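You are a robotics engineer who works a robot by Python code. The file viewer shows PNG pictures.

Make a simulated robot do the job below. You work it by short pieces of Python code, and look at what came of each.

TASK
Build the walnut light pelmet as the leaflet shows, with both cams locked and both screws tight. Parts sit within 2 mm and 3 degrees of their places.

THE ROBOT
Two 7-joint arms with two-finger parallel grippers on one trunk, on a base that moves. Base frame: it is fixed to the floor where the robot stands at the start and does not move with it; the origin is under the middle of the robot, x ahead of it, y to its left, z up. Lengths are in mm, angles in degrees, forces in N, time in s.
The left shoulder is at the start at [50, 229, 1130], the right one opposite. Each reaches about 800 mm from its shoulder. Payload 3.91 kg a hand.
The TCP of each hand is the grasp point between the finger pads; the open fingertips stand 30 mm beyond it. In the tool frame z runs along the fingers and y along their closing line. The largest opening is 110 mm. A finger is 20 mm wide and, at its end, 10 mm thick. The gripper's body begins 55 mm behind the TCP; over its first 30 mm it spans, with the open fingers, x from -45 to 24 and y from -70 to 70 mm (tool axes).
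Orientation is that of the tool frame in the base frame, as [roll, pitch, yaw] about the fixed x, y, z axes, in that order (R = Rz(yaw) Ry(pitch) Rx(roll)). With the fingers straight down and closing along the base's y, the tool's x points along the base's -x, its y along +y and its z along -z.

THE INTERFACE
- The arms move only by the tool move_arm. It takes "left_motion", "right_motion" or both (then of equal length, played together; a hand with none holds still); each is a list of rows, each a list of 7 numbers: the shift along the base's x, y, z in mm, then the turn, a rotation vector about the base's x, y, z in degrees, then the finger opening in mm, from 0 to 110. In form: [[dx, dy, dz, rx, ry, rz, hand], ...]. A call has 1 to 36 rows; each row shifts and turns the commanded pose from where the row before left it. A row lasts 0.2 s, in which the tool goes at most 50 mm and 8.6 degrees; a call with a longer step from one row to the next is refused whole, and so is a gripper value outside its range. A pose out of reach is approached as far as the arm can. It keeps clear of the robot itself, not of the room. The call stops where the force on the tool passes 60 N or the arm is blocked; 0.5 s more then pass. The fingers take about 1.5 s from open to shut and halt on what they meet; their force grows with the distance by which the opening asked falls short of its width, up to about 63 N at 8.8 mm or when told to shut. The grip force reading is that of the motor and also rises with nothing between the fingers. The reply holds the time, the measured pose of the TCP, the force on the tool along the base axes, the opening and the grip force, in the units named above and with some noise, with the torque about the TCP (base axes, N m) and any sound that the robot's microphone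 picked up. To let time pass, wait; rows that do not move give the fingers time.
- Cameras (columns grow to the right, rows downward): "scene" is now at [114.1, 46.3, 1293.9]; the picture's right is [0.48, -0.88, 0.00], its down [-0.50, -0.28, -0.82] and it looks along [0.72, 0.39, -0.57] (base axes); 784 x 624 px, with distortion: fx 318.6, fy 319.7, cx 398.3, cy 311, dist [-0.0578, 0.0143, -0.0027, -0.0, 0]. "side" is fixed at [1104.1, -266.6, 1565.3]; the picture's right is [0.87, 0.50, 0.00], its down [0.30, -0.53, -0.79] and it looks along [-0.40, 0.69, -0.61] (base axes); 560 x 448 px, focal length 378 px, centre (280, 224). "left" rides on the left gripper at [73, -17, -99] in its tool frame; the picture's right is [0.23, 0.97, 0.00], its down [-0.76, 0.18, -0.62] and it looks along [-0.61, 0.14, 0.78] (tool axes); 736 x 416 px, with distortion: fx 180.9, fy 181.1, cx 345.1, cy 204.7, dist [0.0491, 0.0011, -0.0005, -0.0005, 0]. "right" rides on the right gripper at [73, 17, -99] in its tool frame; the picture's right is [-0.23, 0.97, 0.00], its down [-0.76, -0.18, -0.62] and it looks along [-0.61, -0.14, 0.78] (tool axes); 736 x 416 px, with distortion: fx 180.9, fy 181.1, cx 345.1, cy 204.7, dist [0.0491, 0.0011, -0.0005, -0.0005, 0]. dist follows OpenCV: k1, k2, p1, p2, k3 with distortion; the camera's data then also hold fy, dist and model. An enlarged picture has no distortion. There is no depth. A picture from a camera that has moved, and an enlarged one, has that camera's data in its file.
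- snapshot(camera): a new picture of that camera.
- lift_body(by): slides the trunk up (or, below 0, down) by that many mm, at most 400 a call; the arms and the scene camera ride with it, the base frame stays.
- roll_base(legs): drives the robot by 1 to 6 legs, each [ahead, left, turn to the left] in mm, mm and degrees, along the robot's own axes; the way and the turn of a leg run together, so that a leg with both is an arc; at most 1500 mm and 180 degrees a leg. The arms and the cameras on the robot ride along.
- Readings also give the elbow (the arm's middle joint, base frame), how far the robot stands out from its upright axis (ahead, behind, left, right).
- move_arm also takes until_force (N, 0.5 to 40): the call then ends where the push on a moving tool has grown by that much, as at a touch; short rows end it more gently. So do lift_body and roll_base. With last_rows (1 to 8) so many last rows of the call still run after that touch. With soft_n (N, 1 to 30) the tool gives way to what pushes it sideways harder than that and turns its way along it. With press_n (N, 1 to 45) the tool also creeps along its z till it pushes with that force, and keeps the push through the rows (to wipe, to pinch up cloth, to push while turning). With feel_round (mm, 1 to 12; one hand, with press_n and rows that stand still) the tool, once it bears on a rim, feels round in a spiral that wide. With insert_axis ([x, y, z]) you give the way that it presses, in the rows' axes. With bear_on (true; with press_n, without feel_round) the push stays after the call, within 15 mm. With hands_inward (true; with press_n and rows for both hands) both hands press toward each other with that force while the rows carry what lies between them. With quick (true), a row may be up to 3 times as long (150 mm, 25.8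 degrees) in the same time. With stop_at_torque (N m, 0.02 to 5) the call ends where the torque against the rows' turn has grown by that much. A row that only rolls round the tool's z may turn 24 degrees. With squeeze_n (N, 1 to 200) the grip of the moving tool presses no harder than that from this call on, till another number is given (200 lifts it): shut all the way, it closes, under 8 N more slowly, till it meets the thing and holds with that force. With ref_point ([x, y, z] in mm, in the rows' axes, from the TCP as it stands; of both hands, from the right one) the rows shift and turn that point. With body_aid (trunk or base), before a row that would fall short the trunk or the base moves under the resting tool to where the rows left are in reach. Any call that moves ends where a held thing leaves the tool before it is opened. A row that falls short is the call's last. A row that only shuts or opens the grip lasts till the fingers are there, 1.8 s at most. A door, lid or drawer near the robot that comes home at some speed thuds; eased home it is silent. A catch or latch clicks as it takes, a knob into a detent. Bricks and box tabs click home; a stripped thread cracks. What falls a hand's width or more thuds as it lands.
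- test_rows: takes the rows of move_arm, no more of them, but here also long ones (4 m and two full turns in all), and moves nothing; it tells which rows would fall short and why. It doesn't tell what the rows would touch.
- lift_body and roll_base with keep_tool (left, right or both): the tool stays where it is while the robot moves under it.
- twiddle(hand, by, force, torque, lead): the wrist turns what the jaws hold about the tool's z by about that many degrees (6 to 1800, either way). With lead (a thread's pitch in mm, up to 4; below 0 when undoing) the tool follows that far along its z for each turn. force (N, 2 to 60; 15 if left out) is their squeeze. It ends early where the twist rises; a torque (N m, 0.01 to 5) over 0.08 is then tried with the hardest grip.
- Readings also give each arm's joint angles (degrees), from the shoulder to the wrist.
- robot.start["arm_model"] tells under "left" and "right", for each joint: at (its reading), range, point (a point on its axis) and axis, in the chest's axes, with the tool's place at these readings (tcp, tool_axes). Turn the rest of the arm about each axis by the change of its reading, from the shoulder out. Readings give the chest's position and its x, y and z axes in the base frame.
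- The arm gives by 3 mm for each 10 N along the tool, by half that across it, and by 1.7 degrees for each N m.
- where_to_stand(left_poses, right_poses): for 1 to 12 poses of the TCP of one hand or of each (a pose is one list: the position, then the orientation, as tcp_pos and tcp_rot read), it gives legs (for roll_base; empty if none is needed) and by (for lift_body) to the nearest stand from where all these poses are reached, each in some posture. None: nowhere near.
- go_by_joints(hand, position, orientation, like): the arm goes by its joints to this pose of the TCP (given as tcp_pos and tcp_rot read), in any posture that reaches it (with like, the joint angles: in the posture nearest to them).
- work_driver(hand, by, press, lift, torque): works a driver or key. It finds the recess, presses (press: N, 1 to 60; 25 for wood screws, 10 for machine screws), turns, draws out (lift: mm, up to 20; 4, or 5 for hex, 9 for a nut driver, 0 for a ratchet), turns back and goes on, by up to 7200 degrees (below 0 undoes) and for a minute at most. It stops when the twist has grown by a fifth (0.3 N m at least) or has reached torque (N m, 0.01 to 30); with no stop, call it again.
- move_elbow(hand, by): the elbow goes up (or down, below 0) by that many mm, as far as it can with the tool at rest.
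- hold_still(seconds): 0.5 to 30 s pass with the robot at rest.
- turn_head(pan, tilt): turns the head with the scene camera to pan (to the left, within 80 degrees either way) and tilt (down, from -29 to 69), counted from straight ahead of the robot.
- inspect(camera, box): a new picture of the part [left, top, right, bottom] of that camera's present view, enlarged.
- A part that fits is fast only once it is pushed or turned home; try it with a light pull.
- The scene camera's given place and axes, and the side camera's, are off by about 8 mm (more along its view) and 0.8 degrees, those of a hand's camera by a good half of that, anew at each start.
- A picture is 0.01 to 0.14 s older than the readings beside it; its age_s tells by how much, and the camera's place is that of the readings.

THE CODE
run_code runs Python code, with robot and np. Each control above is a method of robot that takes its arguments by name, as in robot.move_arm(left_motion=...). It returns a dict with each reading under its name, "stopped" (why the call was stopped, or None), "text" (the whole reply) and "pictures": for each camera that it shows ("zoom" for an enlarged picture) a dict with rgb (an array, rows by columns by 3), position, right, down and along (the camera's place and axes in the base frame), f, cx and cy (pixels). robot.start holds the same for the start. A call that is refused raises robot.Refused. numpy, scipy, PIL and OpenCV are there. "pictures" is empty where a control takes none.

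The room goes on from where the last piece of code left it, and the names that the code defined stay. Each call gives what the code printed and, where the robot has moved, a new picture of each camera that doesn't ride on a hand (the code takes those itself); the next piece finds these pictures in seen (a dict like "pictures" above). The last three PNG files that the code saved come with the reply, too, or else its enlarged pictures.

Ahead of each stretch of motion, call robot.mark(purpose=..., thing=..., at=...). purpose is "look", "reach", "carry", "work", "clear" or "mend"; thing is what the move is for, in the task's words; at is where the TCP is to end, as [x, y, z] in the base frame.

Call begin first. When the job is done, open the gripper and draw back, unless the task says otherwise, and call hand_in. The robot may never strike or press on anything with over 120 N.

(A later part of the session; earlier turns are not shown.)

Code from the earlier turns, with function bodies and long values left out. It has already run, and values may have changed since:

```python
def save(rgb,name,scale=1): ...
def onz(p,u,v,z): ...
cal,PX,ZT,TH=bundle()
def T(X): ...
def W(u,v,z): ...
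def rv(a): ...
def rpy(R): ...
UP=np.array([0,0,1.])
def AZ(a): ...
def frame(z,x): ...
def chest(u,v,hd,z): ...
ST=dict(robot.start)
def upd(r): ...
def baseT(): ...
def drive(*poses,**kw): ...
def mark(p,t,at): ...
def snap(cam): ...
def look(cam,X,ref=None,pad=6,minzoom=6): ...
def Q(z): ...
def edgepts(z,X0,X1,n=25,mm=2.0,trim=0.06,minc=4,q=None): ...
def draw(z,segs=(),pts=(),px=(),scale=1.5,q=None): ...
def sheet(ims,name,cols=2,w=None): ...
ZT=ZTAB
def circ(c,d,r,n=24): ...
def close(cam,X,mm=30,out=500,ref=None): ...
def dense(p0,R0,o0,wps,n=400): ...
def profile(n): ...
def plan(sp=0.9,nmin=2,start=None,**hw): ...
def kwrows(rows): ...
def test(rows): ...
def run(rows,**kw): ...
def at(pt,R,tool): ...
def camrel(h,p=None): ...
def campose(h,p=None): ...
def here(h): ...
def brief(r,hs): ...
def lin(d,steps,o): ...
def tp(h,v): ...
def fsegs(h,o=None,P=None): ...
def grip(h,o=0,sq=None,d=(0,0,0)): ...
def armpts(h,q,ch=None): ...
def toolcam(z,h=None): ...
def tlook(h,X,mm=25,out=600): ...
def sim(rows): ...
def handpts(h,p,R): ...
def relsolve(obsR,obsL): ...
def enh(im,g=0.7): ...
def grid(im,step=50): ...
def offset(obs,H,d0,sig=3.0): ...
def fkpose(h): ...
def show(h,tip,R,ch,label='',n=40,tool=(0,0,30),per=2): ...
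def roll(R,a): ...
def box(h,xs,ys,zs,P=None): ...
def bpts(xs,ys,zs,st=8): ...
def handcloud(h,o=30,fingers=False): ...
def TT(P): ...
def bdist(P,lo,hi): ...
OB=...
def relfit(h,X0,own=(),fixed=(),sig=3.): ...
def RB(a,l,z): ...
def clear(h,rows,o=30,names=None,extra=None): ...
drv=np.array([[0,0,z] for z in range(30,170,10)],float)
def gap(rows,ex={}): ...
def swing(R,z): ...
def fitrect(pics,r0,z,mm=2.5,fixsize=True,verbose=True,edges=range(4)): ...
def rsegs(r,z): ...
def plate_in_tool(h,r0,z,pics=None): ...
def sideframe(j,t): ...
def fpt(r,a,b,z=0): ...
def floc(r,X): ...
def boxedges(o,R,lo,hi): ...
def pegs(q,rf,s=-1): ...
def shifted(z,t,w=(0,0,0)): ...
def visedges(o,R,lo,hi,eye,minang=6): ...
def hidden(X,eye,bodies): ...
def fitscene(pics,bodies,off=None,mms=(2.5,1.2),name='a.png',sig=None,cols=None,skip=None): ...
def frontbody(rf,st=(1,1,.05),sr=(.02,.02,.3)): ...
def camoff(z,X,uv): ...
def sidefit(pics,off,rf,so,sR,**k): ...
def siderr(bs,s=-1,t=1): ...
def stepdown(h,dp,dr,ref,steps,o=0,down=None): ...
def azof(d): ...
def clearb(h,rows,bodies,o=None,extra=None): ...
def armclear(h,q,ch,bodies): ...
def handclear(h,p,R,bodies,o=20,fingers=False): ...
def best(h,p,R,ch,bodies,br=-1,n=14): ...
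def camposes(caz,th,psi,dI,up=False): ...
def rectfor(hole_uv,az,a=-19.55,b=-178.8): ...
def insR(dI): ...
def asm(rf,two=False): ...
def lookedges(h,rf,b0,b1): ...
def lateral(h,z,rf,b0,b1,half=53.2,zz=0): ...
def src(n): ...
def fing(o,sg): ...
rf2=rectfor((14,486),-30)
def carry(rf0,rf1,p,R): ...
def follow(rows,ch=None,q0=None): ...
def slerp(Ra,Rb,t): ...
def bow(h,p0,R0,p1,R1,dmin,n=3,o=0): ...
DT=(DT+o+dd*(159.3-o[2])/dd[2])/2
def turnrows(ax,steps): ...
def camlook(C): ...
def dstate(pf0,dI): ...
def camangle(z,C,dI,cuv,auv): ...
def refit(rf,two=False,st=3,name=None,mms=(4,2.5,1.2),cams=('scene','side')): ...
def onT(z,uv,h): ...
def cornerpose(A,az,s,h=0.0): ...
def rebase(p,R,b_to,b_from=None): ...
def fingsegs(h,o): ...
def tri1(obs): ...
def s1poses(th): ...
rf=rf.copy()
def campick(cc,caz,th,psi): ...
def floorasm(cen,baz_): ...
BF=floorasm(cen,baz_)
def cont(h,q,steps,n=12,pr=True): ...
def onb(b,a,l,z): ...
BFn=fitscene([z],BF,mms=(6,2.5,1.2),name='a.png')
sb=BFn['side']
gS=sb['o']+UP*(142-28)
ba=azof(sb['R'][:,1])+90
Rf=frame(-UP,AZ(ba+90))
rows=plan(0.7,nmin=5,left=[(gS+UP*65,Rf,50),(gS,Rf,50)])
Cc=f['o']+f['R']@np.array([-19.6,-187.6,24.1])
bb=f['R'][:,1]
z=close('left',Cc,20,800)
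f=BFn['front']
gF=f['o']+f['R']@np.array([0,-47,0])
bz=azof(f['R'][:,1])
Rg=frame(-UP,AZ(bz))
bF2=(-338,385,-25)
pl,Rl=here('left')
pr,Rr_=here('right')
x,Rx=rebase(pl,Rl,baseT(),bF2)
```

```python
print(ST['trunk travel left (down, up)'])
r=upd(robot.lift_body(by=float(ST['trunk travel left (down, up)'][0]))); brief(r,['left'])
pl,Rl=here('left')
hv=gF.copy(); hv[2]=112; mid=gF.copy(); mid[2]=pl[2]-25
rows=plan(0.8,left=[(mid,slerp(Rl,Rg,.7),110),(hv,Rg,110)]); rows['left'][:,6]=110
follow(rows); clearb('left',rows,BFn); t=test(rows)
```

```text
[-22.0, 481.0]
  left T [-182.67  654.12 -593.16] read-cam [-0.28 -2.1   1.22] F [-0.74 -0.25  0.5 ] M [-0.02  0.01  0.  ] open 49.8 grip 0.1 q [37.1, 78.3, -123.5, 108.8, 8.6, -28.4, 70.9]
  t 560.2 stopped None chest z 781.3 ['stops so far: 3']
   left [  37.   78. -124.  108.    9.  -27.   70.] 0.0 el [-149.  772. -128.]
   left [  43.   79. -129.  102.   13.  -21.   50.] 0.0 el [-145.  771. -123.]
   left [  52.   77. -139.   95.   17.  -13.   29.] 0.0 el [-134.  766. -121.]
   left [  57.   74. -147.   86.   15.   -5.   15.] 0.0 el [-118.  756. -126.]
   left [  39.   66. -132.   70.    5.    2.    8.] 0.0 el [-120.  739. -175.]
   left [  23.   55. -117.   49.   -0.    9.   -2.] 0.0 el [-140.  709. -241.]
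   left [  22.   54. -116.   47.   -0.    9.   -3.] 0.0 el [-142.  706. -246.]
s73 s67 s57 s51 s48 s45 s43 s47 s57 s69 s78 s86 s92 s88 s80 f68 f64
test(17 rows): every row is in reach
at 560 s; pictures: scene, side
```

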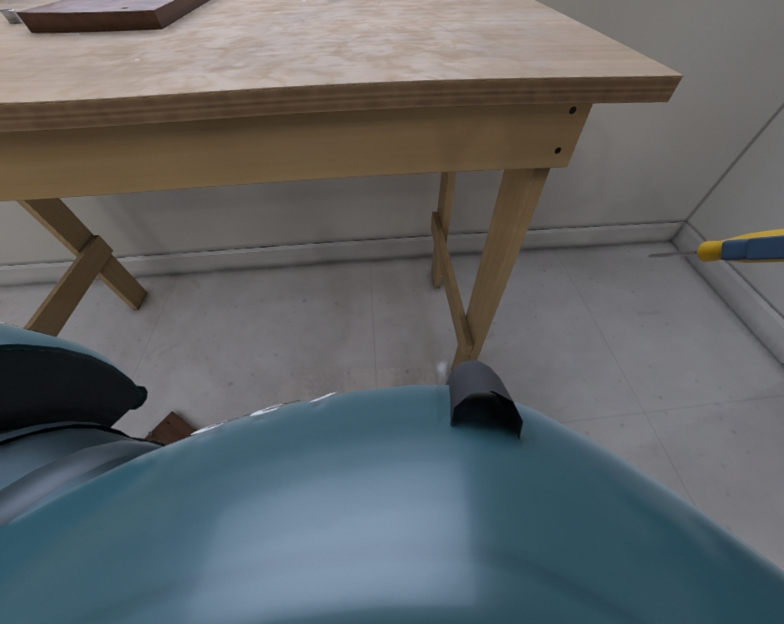

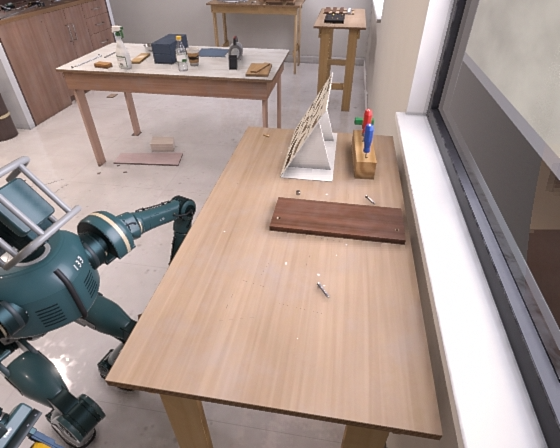

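```python
mark('mend','fallen front board with end piece',gF)
r=run(rows); print(T(ST['left_elbow']))
if not r['stopped']:
    r=drive(bF2,keep_tool='left'); brief(r,['left','right']); print(T(ST['left_elbow']))
    zl=snap('left'); save(zl['rgb'],'a.png',2)
```

```text
left T [-104.52  763.73 -727.23] read-cam [ 0.6  -2.05 -1.61] F [-0.27  0.96  0.  ] M [ 0.01  0.03 -0.01] open 109.9 grip 0.0 q [24.4, 53.0, -121.7, 47.6, 9.0, 9.5, -8.5]
  t 564.0 stopped None chest z 781.8 ["left joints allow a turn about the tool's z of: [210.0, -220.0]", 'stops so far: 3']
[-137.12  702.79 -245.15]
drive [[ 24. 106.  -7.]] -> [-340.1   387.94  -25.27] None
  left T [-103.73  762.86 -728.03] read-cam [-0.72 -0.88 -0.21] F [-0.29 -0.21  0.5 ] M [-0.04 -0.01  0.04] open 109.9 grip 0.0 q [1.4, 58.0, -91.9, 69.9, 0.6, -11.8, -10.5]
  right T [-100.35  -56.15 -117.39] read-cam [-2.6   0.01 -0.66] F [ 0.5   0.45 -0.9 ] M [-0.01  0.01  0.  ] open 26.8 grip 63.5 q [75.9, 90.9, -57.3, 137.6, -101.3, 64.6, 36.3]
  t 566.8 stopped None chest z 782.1 ['stops so far: 3']
[ -83.38  798.12 -239.55]
at 567 s; pictures: scene, side, a.png
```

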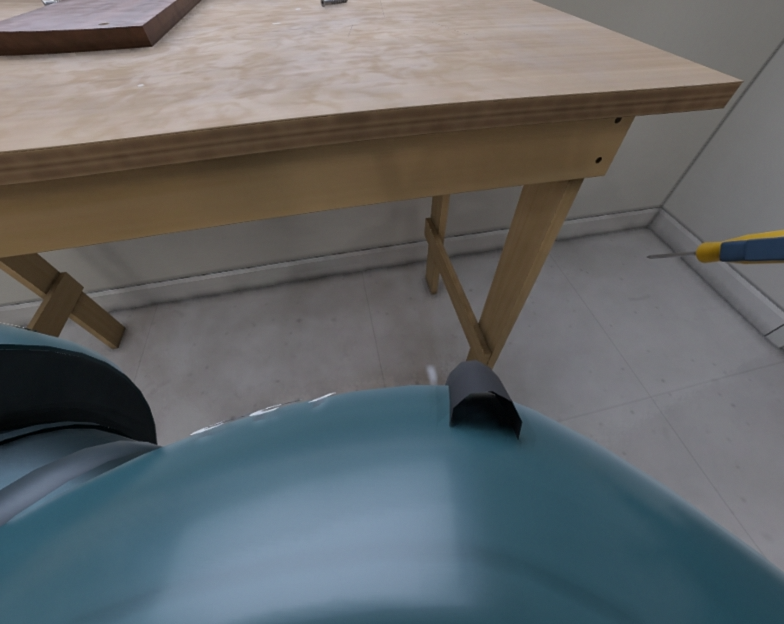

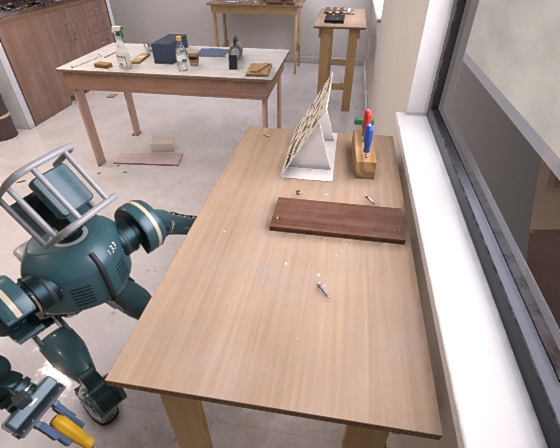

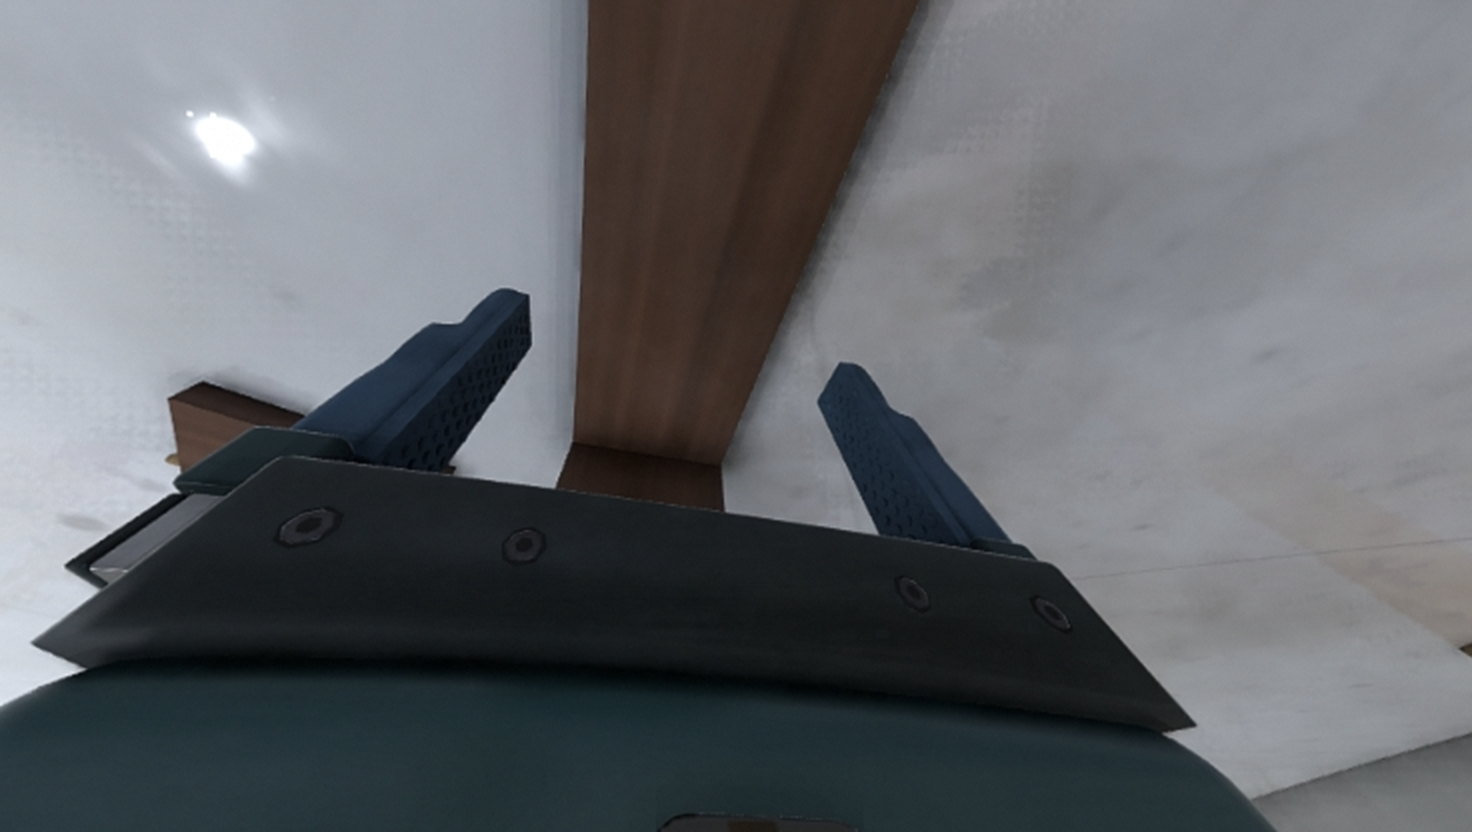

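```python
rfl=rf.copy(); rfl[:2]=T(f['o'])[:2]; rfl[2]=np.radians(bz-90)
def centre(h,rf_,b0,b1,zz=0):
    z=look(h,[fpt(rf_,a,b,zz) for a in(-58,58) for b in(b0,b1)],pad=10); q=Q(z); p,R=here(h); o=[]
    for a in(-53.2,53.2):
        pts=edgepts(z,fpt(rf_,a,b0,zz),fpt(rf_,a,b1,zz),n=30,mm=5.0,minc=2.5); X=np.array([R.T@(onz(q,u,v,ZT+TH+zz)-p) for u,v in pts]); o.append(np.polyfit(X[:,0],X[:,1],1)); z.setdefault('px',[]).extend(pts)
    o=np.array(o); cy=toolcam(z)['position'][1]; k=105.9/(o[1,1]-o[0,1]); y=(o[:,1]-cy)*k+cy; hz=(toolcam(z)['position'][2]); dist=(p[2]-(ZT+TH+zz)-hz)*k+hz
    print('edges',o[:,1],'scaled',y,'slope',np.degrees(o[:,0]),'TCP above board',dist); save(draw(z,px=z['px'],scale=1),'a.png'); return y.mean(),np.degrees(o[:,0].mean()),dist
dy,sl,dist=centre('left',rfl,-110,20,-ZT)
p,R=here('left'); hgt=p[2]-17.6-36
rows=stepdown('left',R[:,1]*dy,R[:,2]*sl,p,np.array([.1,.2,.25,.25,.15,.05])*hgt,110)
rows2={'left':np.r_[rows['left'],lin(-UP,[11,11],110)]}; follow(rows2); t=test(rows2)
if 'every row' in t:
    r=run(rows); dy,sl,dist=centre('left',rfl,-75,10,-ZT)
```

```text
edges [-53.37  52.75] scaled [-53.29  52.61] slope [0.13 0.05] TCP above board 94.56291111166851
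   left [  1.  57. -92.  67.   1. -11. -10.] 0.0 el [ -87.  795. -245.]
   left [  1.  54. -92.  63.   0.  -9. -10.] 0.0 el [ -90.  787. -256.]
   left [  1.  51. -92.  58.   0.  -7. -10.] 0.0 el [ -96.  776. -270.]
   left [  1.  47. -92.  51.   0.  -4. -10.] 0.0 el [-102.  764. -284.]
   left [  1.  45. -92.  47.   1.  -2. -10.] 0.0 el [-106.  755. -293.]
   left [  1.  44. -92.  45.   1.  -1. -10.] 0.0 el [-108.  751. -297.]
   left [  1.  40. -92.  39.   1.   1. -10.] 0.0 el [-115.  738. -309.]
   left [  1.  36. -92.  30.   1.   5. -10.] 0.0 el [-123.  720. -322.]
   left [  1.  36. -92.  30.   1.   5. -10.] 0.0 el [-123.  720. -322.]
test(8 rows): every row is in reach
  left T [-104.32  762.92 -786.98] read-cam [-0.05 -0.74  0.03] F [ 0.3  -0.33 -0.4 ] M [ 0.03 -0.01  0.02] open 109.9 grip 0.1 q [0.9, 43.7, -91.6, 45.7, 0.7, -1.9, -10.5]
  t 568.5 stopped None chest z 782.1 ["left joints allow a turn about the tool's z of: [270.0, -310.0]", 'stops so far: 3']
edges [-53.38  53.11] scaled [-53.17  52.73] slope [0.14 0.06] TCP above board 35.31393430677433
at 568 s; pictures: scene, side, a.png
```

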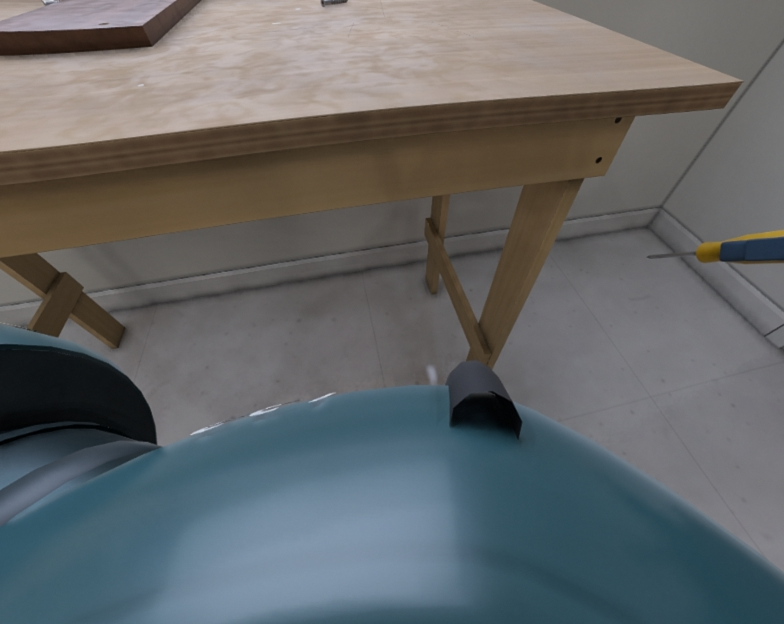

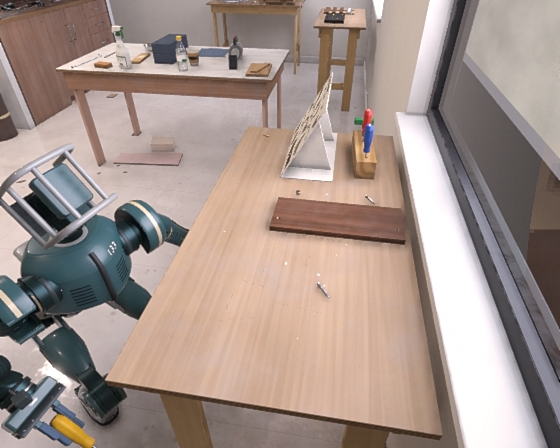

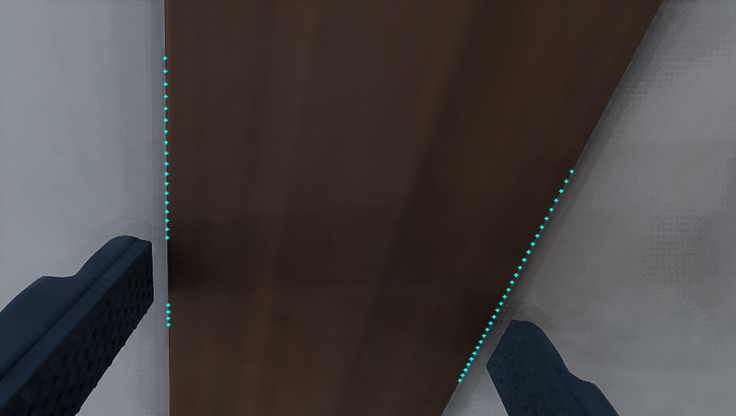

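```python
r=run({'left':lin(-UP,[1.5,2.5,3,4,4,3,2,1.5,1],110)},until_force=3)
r=grip('left',0,200)
pl,Rl=here('left'); fb0=dict(BFn['front']); 
def cloud(B):
    return np.vstack([b['o']+bpts(*[(l,h) for l,h in zip(b['lo'],b['hi'])],18)@b['R'].T for b in B.values()])
ACL=(cloud(BFn)-pl)@Rl; print(ACL.shape, Rl.T@(fb0['o']-pl))
def ext(p,R): 
    X=TT(p+ACL@R.T); return np.round([X[:,0].min(),X[:,0].max(),X[:,1].min(),X[:,1].max(),X[:,2].min()])
p1=W(-250,790,0); p1[2]=215; R1=rv(UP*22)@Rl
rows=plan(0.6,left=[(pl+UP*45,Rl,0),(p1,R1,0)]); follow(rows); print(ext(p1,R1)); t=test(rows)
```

```text
left T [-104.21  762.89 -809.7 ] read-cam [-0.44 -1.69  1.05] F [-0.23  0.52  1.3 ] M [-0.03 -0.01 -0.01] open 109.9 grip 0.1 q [0.8, 36.0, -91.8, 31.4, 0.8, 4.7, -10.3]
  t 570.5 stopped None chest z 782.1 ["left joints allow a turn about the tool's z of: [210.0, -230.0]", 'stops so far: 3']
  left T [-103.35  762.86 -808.64] read-cam [-1.71 -1.92  0.1 ] F [ 1.28 -0.28 -0.1 ] M [-0.04  0.08 -0.04] open 106.7 grip 62.6 q [0.7, 36.0, -91.8, 31.4, 0.8, 4.8, -10.3]
  t 571.7 stopped None chest z 782.0 ['left_mean force: [0.05, -0.32, 1.76]', 'right_mean force: [-0.18, -0.12, -0.79]', "left joints allow a turn about the tool's z of: [210.0, -230.0]", 'stops so far: 3']
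(372, 3) [47.34 -1.17 14.12]
   left [  1.  38. -92.  35.   1.   4. -10.] 0.0 el [-118.  729. -315.]
   left [ -0.  50. -90.  57.   0.  -6. -10.] 0.0 el [-100.  777. -272.]
   left [-13.  58. -77.  72.  -6. -13.  -6.] 0.0 el [-121.  815. -238.]
   left [-27.  62. -65.  82. -14. -17.   3.] 0.0 el [-143.  840. -207.]
   left [-42.  64. -54.  91. -24. -21.  15.] 0.0 el [-162.  858. -177.]
   left [-52.  65. -48.  95. -32. -23.  24.] 0.0 el [-172.  866. -157.]
   left [-53.  66. -48.  96. -33. -24.  25.] 0.0 el [-173.  867. -155.]
[-340. -139.  630. 1043. -658.]
test(12 rows): every row is in reach
at 572 s; pictures: scene, side
```

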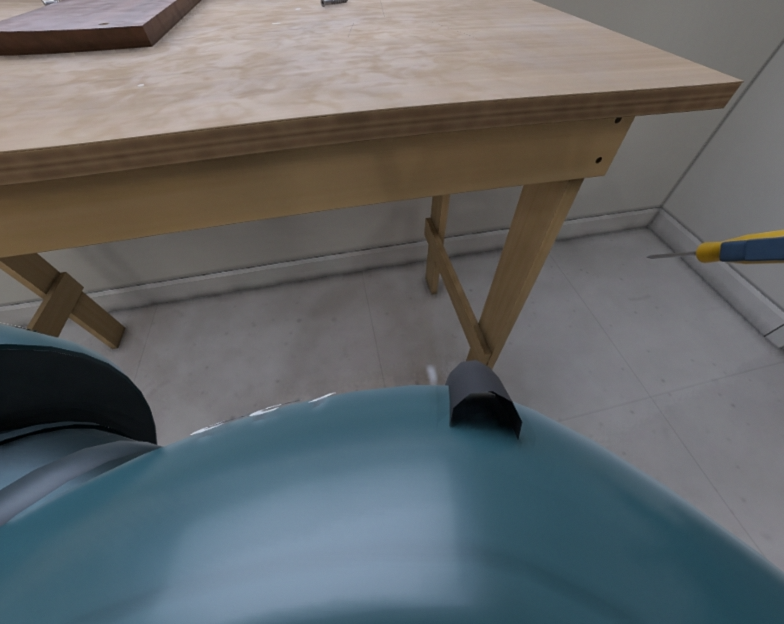

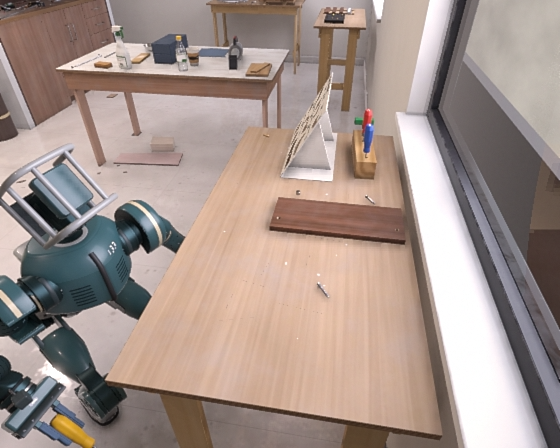

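```python
p1=W(-238,830,0); p1[2]=235; R1=rv(UP*12)@Rl
rows=plan(0.55,left=[(pl+UP*45,Rl,0),(p1,R1,0)]); follow(rows); print(ext(p1,R1)); t=test(rows)
if 'every row' in t:
    mark('mend','front board with end piece, back to the table',fpt(rf2,0,-47,14))
    r=run(rows); print('elbow',T(ST['left_elbow']),ext(*here('left')))
    zl=snap('left'); save(zl['rgb'],'a.png',1.5)
```

```text
left [  1.  38. -92.  34.   1.   4. -10.] 0.0 el [-118.  728. -316.]
   left [  1.  49. -91.  55.   0.  -5. -10.] 0.0 el [-100.  772. -277.]
   left [ -9.  57. -81.  68.  -5. -10.  -9.] 0.0 el [-112.  808. -243.]
   left [-21.  62. -70.  77. -12. -13.  -3.] 0.0 el [-129.  834. -212.]
   left [-35.  66. -58.  85. -22. -15.   5.] 0.0 el [-145.  854. -180.]
   left [-51.  68. -47.  91. -33. -17.  16.] 0.0 el [-157.  867. -150.]
   left [-61.  70. -40.  94. -42. -19.  25.] 0.0 el [-162.  873. -130.]
   left [-63.  70. -39.  95. -43. -19.  26.] 0.0 el [-163.  874. -127.]
[-350.  -90.  670. 1077. -638.]
test(14 rows): every row is in reach
  left T [-239.    830.86 -604.91] read-cam [-0.51 -2.85 -0.84] F [ 0.21 -0.29 -6.4 ] M [ 0.    0.01 -0.03] open 106.7 grip 62.5 q [-56.2, 71.8, -48.3, 95.1, -46.1, -21.6, 32.4]
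  t 574.9 stopped None chest z 782.2 ["left joints allow a turn about the tool's z of: [220.0, -150.0]", 'stops so far: 3']
elbow [-149.11  870.97 -131.95] [-351.  -90.  671. 1078. -637.]
at 575 s; pictures: scene, side, a.png
```

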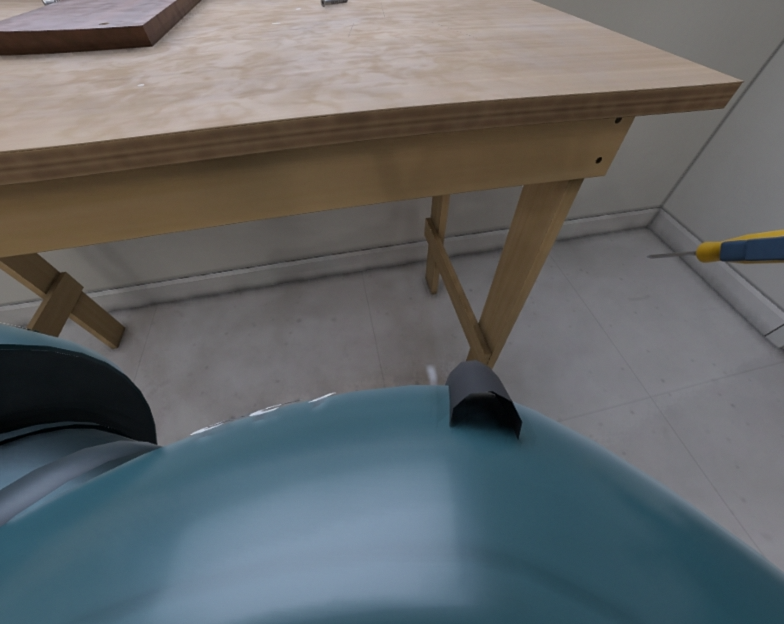

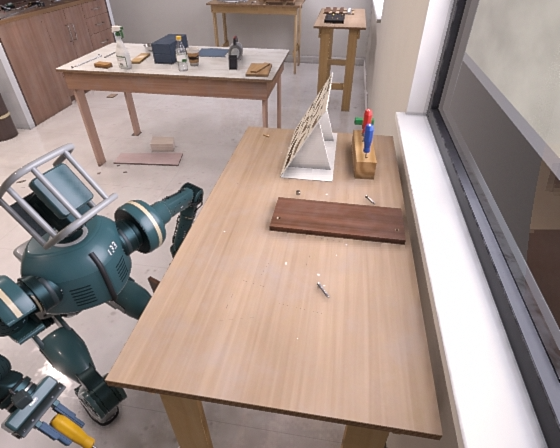

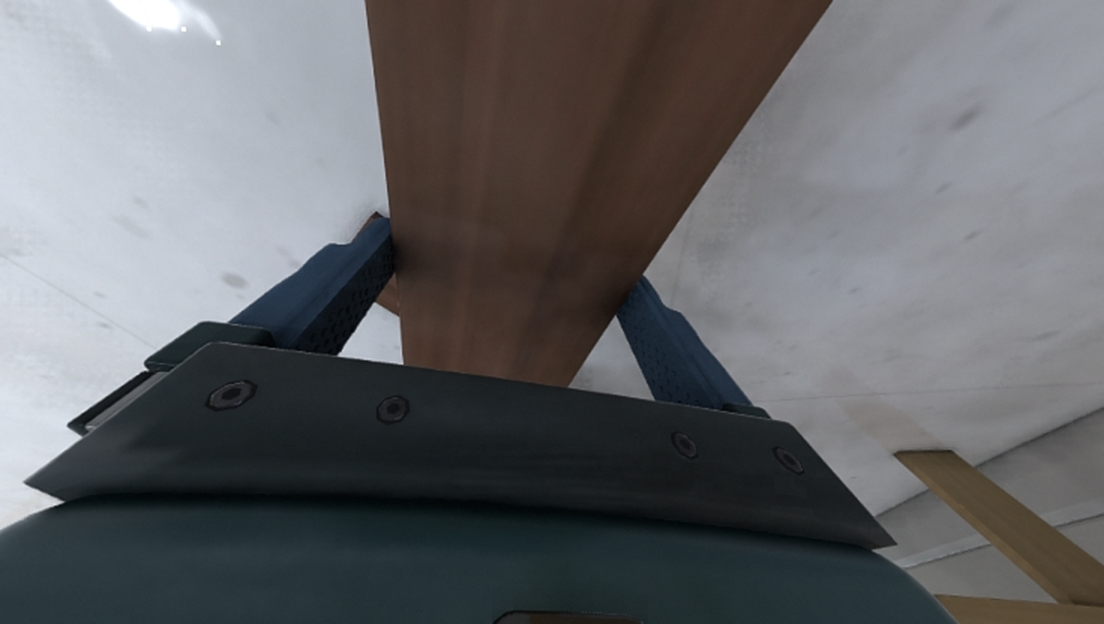

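```python
r=upd(robot.lift_body(by=395)); brief(r,['left','right']); print('elbow',T(ST['left_elbow']))
pl,Rl=here('left'); b0=(*baseT(),ST['chest position'][2]); bL=(-415,328,0)
oloc=np.array([47.3,0,14.1])
def gripfor(rf_,z=0):
    R=frame(-UP,AZ(np.degrees(rf_[2])+90)); return fpt(rf_,0,0,z)-R@oloc,R
pT,RT2=gripfor(rf2); print(T(pT))
for nm,steps in(('direct',[(b0,pl,Rl),(b0,W(-225,830,-60),Rl),(b0,W(-185,830,95),Rl),(b0,W(0,700,100),rv(UP*-12)@Rl),(b0,*rebase(pT+UP*55,RT2,bL))]),):
    cont('left',ST['left_joint angles'],steps); print([ext(p,R).tolist() for b,p,R in steps])
```

```text
left T [-238.75  830.13 -211.88] read-cam [-1.38 -0.92  2.04] F [ 0.17 -0.39 -6.5 ] M [-0.01 -0.02  0.02] open 106.7 grip 62.9 q [-55.3, 71.8, -49.3, 94.9, -45.9, -21.6, 32.5]
  right T [-100.47  -55.12  277.65] read-cam [-1.01  0.55 -1.29] F [ 0.78  0.34 -1.4 ] M [0.01 0.03 0.  ] open 26.8 grip 62.7 q [79.2, 90.8, -60.8, 137.7, -101.6, 64.5, 36.5]
  t 580.2 stopped None chest z 1177.8 ['stops so far: 3']
elbow [-149.42  869.05  261.15]
[ 96.68 590.11  31.67]
   [-66. 103. -62. 122. -62. -44.  62.] e0.0 el [-19. 828. 350.]
   [-66. 131. -88. 137. -86. -64.  85.] e0.0 el [ 65. 722. 414.]
   [ -16.  147.  -56.  142. -155.   -1.  172.] e19.5 el [-45. 704. 575.]
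   [-63. 147.  35.  88. -61.  55.  94.] e0.0 el [ 92. 613. 443.]
[[-351.0, -90.0, 670.0, 1077.0, -244.0], [-337.0, -76.0, 670.0, 1077.0, -92.0], [-297.0, -36.0, 670.0, 1077.0, 63.0], [-134.0, 188.0, 547.0, 931.0, 68.0], [79.0, 467.0, 278.0, 592.0, 54.0]]
at 580 s; pictures: scene, side
```

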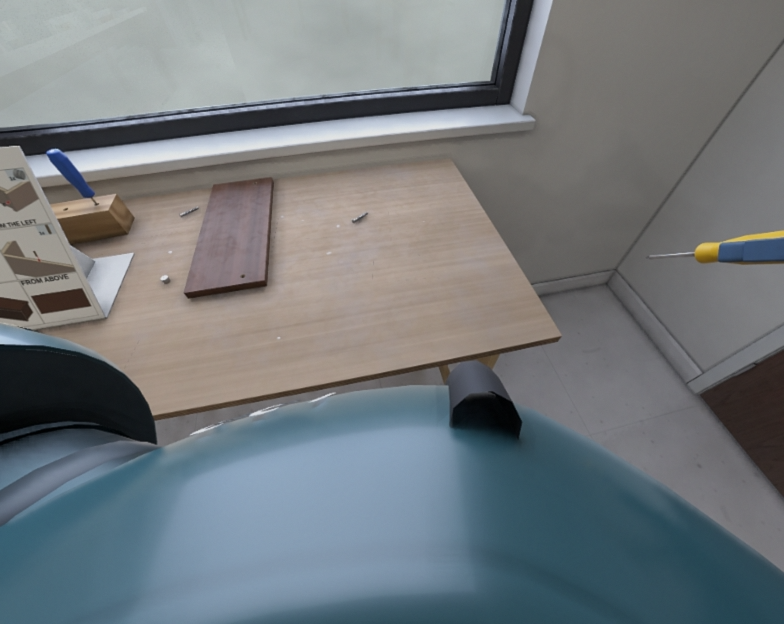

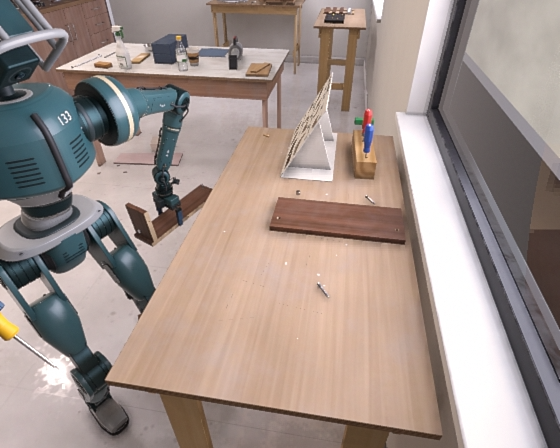

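```python
zc=b0[3]
for bL in((-415,328,0),(-440,330,5)):
    b1=(*bL,zc)
    steps=[(b0,pl,Rl),(b1,pl,Rl),(b1,W(-190,790,-80),rv(UP*8)@Rl),(b1,W(-175,770,95),rv(UP*12)@Rl),(b1,W(-20,660,100),Rl),(b1,pT+UP*55,RT2),(b1,pT,RT2)]
    print(bL); cont('left',ST['left_joint angles'],steps); print([ext(p,R).tolist() for b,p,R in steps])
```

```text
(-415, 328, 0)
   [ 26.  78. -98.  87.  67. -20. -89.] e0.0 el [-331.  857.  263.]
   [ 36.  94. -89. 113.  68. -42. -78.] e0.0 el [-366.  868.  340.]
   [ 48. 112. -70. 131.  89. -66. -81.] e0.0 el [-435.  851.  410.]
   [ 55.  70. -58. 114.  79. -94. -73.] e0.0 el [-258.  842.  276.]
   [ 64.  44. -63.  88.  71. -98. -82.] e0.0 el [-149.  760.  243.]
   [ 60.  43. -65.  85.  68. -91. -83.] e0.0 el [-155.  755.  223.]
[[-351.0, -90.0, 670.0, 1077.0, -244.0], [-351.0, -90.0, 670.0, 1077.0, -244.0], [-285.0, -71.0, 629.0, 1042.0, -112.0], [-260.0, -72.0, 610.0, 1023.0, 63.0], [-132.0, 129.0, 500.0, 907.0, 68.0], [-26.0, 265.0, 433.0, 831.0, 54.0], [-26.0, 265.0, 433.0, 831.0, -1.0]]
(-440, 330, 5)
   [ 29.  73. -91.  84.  71. -31. -97.] e0.0 el [-382.  856.  241.]
   [ 40.  85. -83. 108.  70. -52. -81.] e0.0 el [-405.  871.  303.]
   [ 54.  97. -68. 125.  86. -77. -78.] e0.0 el [-449.  870.  355.]
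   [ 64.  58. -65. 104.  78. -96. -76.] e0.0 el [-267.  829.  266.]
   [ 71.  33. -70.  74.  72. -95. -87.] e0.0 el [-165.  736.  257.]
   [ 67.  31. -71.  71.  69. -89. -89.] e0.0 el [-169.  730.  234.]
[[-351.0, -90.0, 670.0, 1077.0, -244.0], [-351.0, -90.0, 670.0, 1077.0, -244.0], [-285.0, -71.0, 629.0, 1042.0, -112.0], [-260.0, -72.0, 610.0, 1023.0, 63.0], [-132.0, 129.0, 500.0, 907.0, 68.0], [-26.0, 265.0, 433.0, 831.0, 54.0], [-26.0, 265.0, 433.0, 831.0, -1.0]]
at 580 s; pictures: none, as the robot has not moved
```

```python
bL=(-438,330,4)
r=drive(bL,keep_tool='left'); brief(r,['left']); print('elbow',T(ST['left_elbow']))
if not r['stopped']:
    pl,Rl=here('left')
    rows=plan(0.7,left=[(W(-195,795,-80),rv(UP*8)@Rl,0),(W(-185,775,110),rv(UP*12)@Rl,0),(W(-20,660,100),Rl,0),(pT+UP*40,RT2,0),(pT+UP*7,RT2,0)])
    follow(rows); print(len(rows['left']),[round(bdist(TT(p+ACL@R.T),*OB['table'])) for p,R in sim(rows)['left']]); t=test(rows); gap(rows,{'right':drv,'left':ACL})
```

```text
drive [[-86. -76.  29.]] -> [-439.6   328.45    3.53] None
  left T [-235.34  830.31 -210.77] read-cam [-0.64 -1.2  -0.58] F [ 0.35  0.08 -7.3 ] M [-0.02 -0.02  0.01] open 106.7 grip 62.1 q [18.7, 74.2, -79.4, 85.4, 68.8, -31.4, -97.3]
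  t 584.8 stopped None chest z 1176.6 ['stops so far: 3']
elbow [-382.82  856.16  239.15]
   left [ 19.  75. -79.  87.  68. -32. -96.] 0.0 el [-383.  859.  244.]
   left [ 25.  87. -74. 107.  68. -46. -83.] 0.0 el [-399.  872.  306.]
   left [ 34. 100. -65. 122.  80. -60. -81.] 0.0 el [-432.  870.  369.]
   left [ 42.  88. -49. 123.  85. -85. -76.] 0.0 el [-393.  873.  325.]
   left [  52.   59.  -51.  108.   74. -101.  -77.] 0.0 el [-271.  828.  238.]
   left [  61.   36.  -57.   82.   65. -100.  -86.] 0.0 el [-178.  746.  220.]
   left [ 60.  32. -59.  75.  62. -96. -89.] 0.0 el [-170.  728.  209.]
24 [206, 190, 163, 137, 113, 92, 79, 76, 77, 78, 80, 78, 75, 74, 72, 70, 66, 62, 56, 49, 43, 27, 11, 6]
test(24 rows): every row is in reach
gap [715, 700, 676, 653, 631, 612, 595, 581, 569, 556, 539, 518, 497, 477, 458, 441, 425, 412, 396, 377, 358, 348, 348, 348]
at 585 s; pictures: scene, side
```

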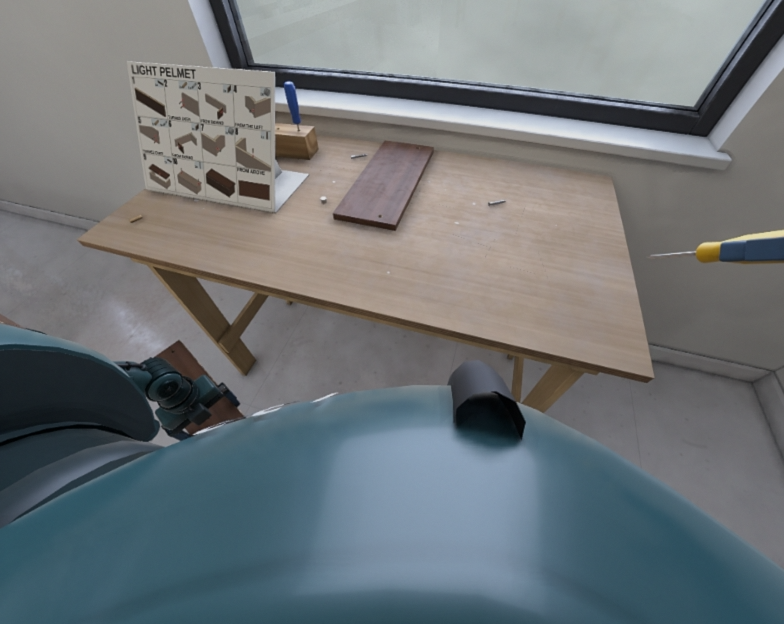

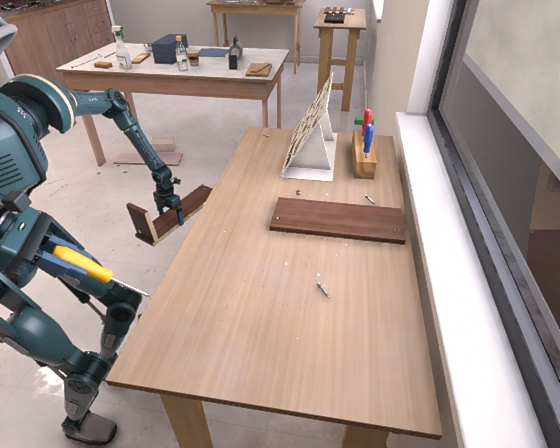

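```python
r=run(rows)
if not r['stopped']:
    r=run({'left':np.zeros((3,7))},press_n=16,bear_on=True)
    rf,Bn=refit(rf2,name='b.png')
    C2=fpt(rf,-19.6,-187.6,24.1); dI=AZ(np.degrees(rf[2])+90)
    zs=[close('scene',C2,20,600),close('side',C2,20,600),close('side',fpt(rf,53,-178.8,0),20,600)]
    sheet([draw(dict(z,rgb=enh(z['rgb'])),circ(C2,dI,7.5),scale=1) for z in zs],'a.png',3)
```

```text
left T [ 98.65 590.02  39.85] read-cam [-2.64 -1.3  -1.1 ] F [ 0.48  0.67 -4.6 ] M [-0.43  0.24  0.01] open 106.8 grip 62.8 q [60.0, 31.8, -58.9, 74.0, 62.6, -95.6, -89.6]
  t 589.9 stopped None chest z 1178.6 ["left joints allow a turn about the tool's z of: [80.0, -310.0]", 'stops so far: 3']
  left T [ 96.89 589.27  32.5 ] read-cam [-0.04 -0.88  0.06] F [-0.3   1.72  5.3 ] M [-0.39  0.28  0.02] open 106.7 grip 62.5 q [59.4, 31.6, -59.1, 73.3, 62.2, -94.7, -89.9]
  t 590.8 stopped None chest z 1178.6 ['left_mean force: [0.34, 0.82, -1.02]', 'left_still pressing with: 16', 'right_mean force: [-0.07, 0.12, -0.44]', "left joints allow a turn about the tool's z of: [80.0, -310.0]", 'stops so far: 3']
edges 35 rms mm 0.29635838526257635
  front moved [ 0.67  0.42 -0.07 -0.03 -0.08  0.33] +- [0.33 0.46 0.11 0.05 0.07 0.04]
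  side moved [ 1.14 -0.41  0.25 -0.07 -0.02  0.37] +- [0.36 0.46 0.16 0.07 0.08 0.12]
  cams [[0.3, 1.0, -0.7], [-0.0, -0.1, 0.3]]
rf [121.   631.49] -29.671337545015213
at 591 s; pictures: scene, side, b.png, a.png
```

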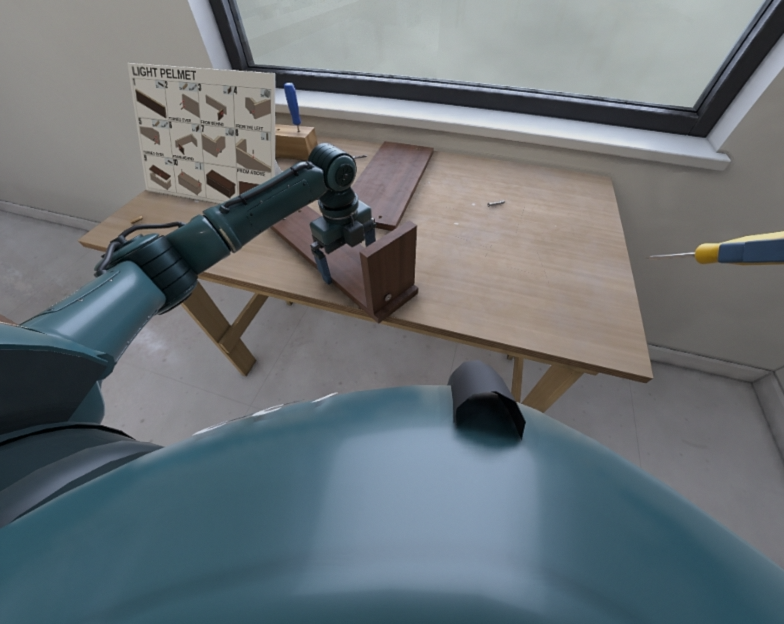

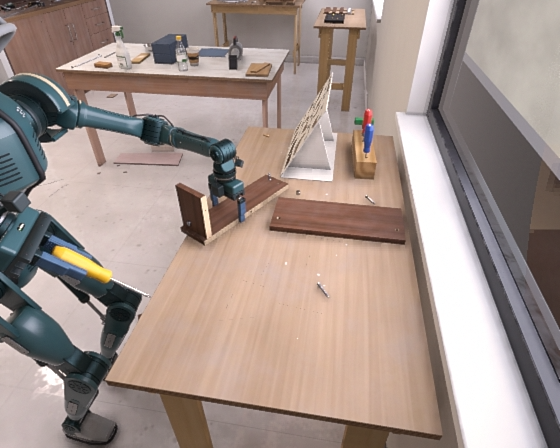

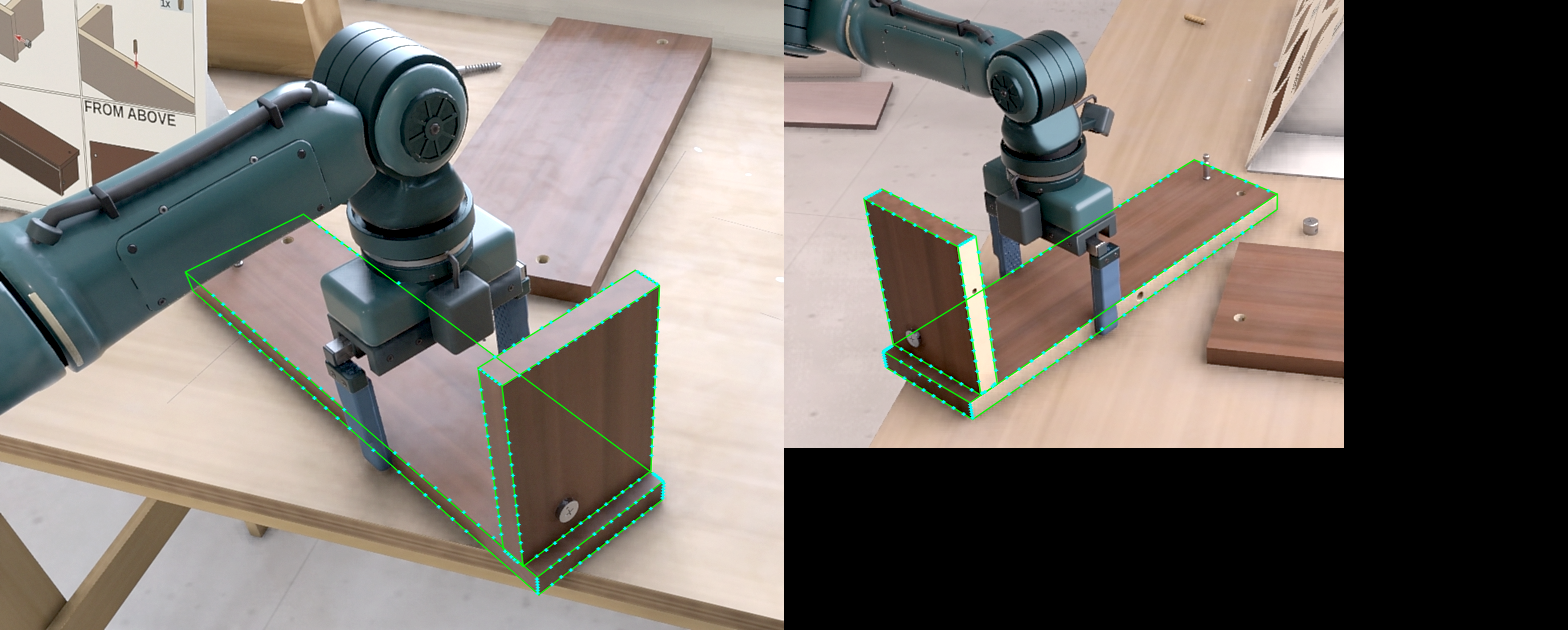

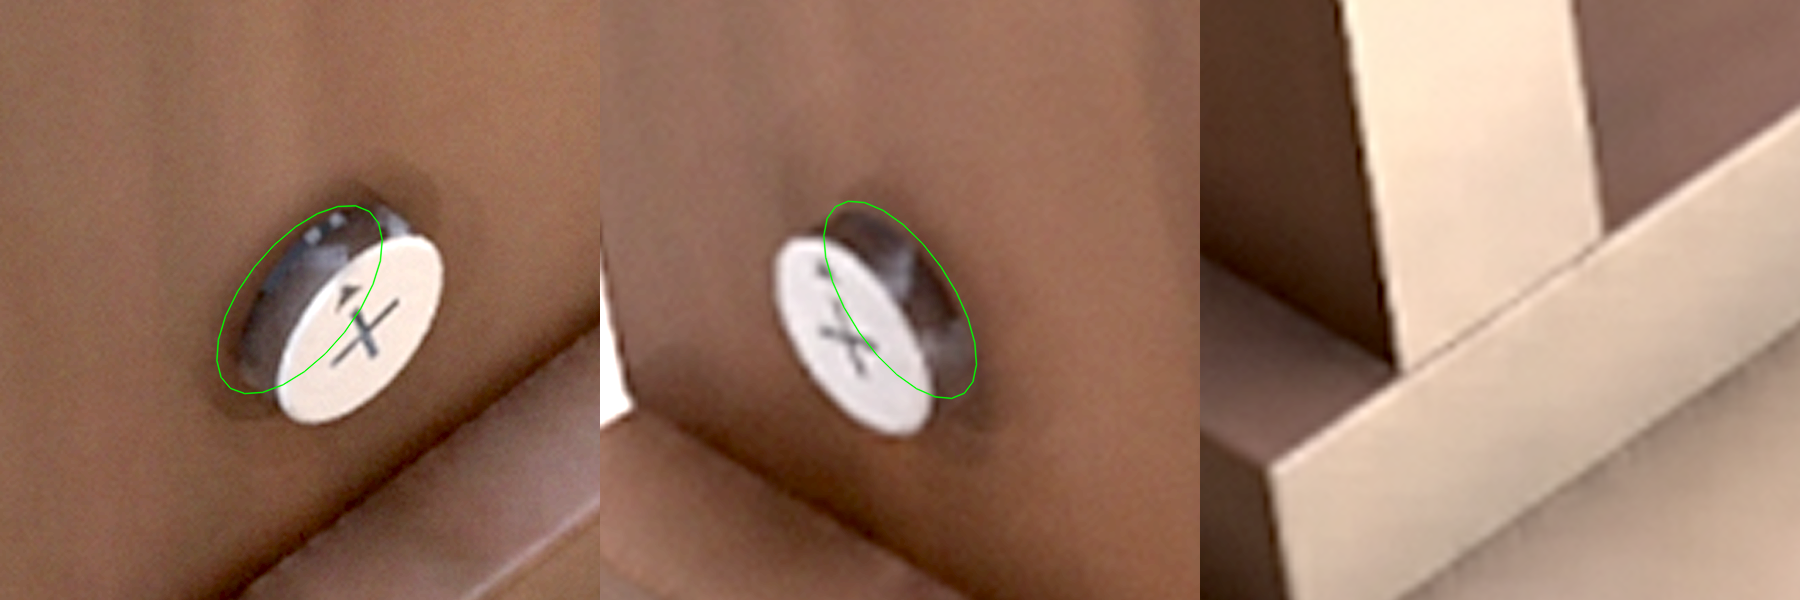

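```python
print(camangle(zs[0],C2-dI*4,dI,(364,332),(348,294)),camangle(zs[1],C2-dI*4,dI,(248,340),(223,271)))
B2=asm(rf); pr,Rr_=here('right')
R0=frame(dI,UP); Rr2=roll(R0,118); pr2=at(C2-dI*22,Rr2,DT); pa=pr2-dI*15+UP*8
bw=bow('right',pr,Rr_,pa,R0,280)
wr=[(p,roll(R,118*f),0) for (p,R,o),f in zip(bw,(.2,.45,.72))]+[(pa,Rr2,0),(pr2,Rr2,0)]
rows=plan(0.9,right=wr); follow(rows); clearb('right',rows,B2,27,drv); t=test(rows)
```

```text
(np.float64(166.06449470946754), np.float64(5.101214644828422)) (np.float64(165.37978477731363), np.float64(5.322514549309597))
   right [  79.   90.  -61.  138. -103.   63.   38.] 0.0 el [-335. -206.  344.]
   right [  67.   82.  -71.  134. -126.   39.   68.] 0.0 el [-297. -198.  321.]
   right [  40.   73.  -64.  134. -164.   25.  113.] 0.0 el [-279. -183.  262.]
   right [   3.   55.  -38.  132. -164.   17.  113.] 0.0 el [-333. -144.  153.]
   right [   1.   48.  -48.  122. -157.   -2.  119.] 0.0 el [-341. -115.  118.]
   right [   5.   43.  -54.  115. -155.   -8.  122.] 0.0 el [-328.  -94.  102.]
t162 t154 t142 t130 t119 t108 t97 t88 t81 t77 t74 t73 t71 s66 s58 s50 s43 s38 s26 s21
test(20 rows): every row is in reach
at 591 s; pictures: scene, side
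```

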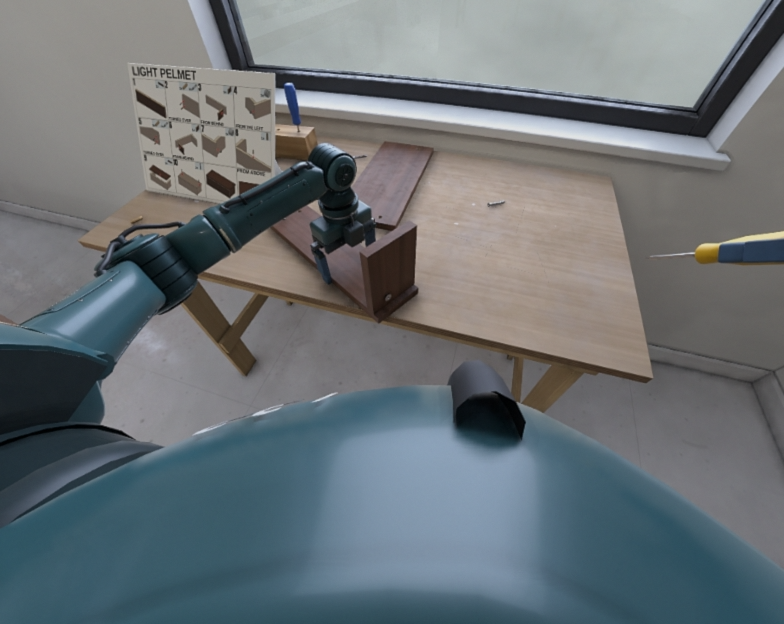

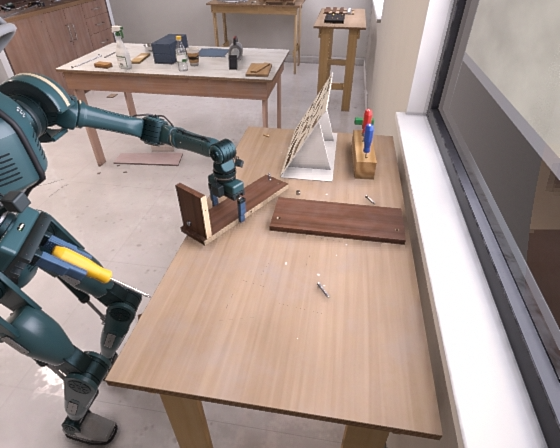

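```python
Rr2=roll(R0,108); pr2=at(C2-dI*20,Rr2,DT); pa=pr2-dI*15+UP*8
wr=[(p,roll(R,108*f),0) for (p,R,o),f in zip(bw,(.2,.45,.72))]+[(pa,Rr2,0),(pr2,Rr2,0)]
rows=plan(0.9,right=wr); clearb('right',rows,B2,27,drv)
mark('mend','first cam, knocked out by the fall',pr2+dI*20)
r=run(rows)
Cf=C2-dI*4; tip=tp('right',DT); M=(Cf+tip)/2
zs=[close(c,M,24,600) for c in('scene','side','right')]
sheet([grid(draw(dict(z,rgb=enh(z['rgb'])),pts=[Cf,tip],scale=1)) for z in zs],'a.png',3)
```

```text
t162 t154 t141 t129 t117 t105 t94 t85 t79 t75 t74 t72 s68 s59 s50 s42 s36 s24 s19
  right T [-76.77 321.43  41.24] read-cam [-0.68  0.41 -0.68] F [ 0.07  0.19 -0.7 ] M [-0.05  0.03  0.  ] open 26.6 grip 63.1 q [9.3, 45.0, -59.1, 114.9, -134.7, -10.3, 93.3]
  t 595.1 stopped None chest z 1176.6 ['left_still pressing with: 16', "right joints allow a turn about the tool's z of: [100.0, -290.0]", 'stops so far: 3']
at 595 s; pictures: scene, side, a.png
```

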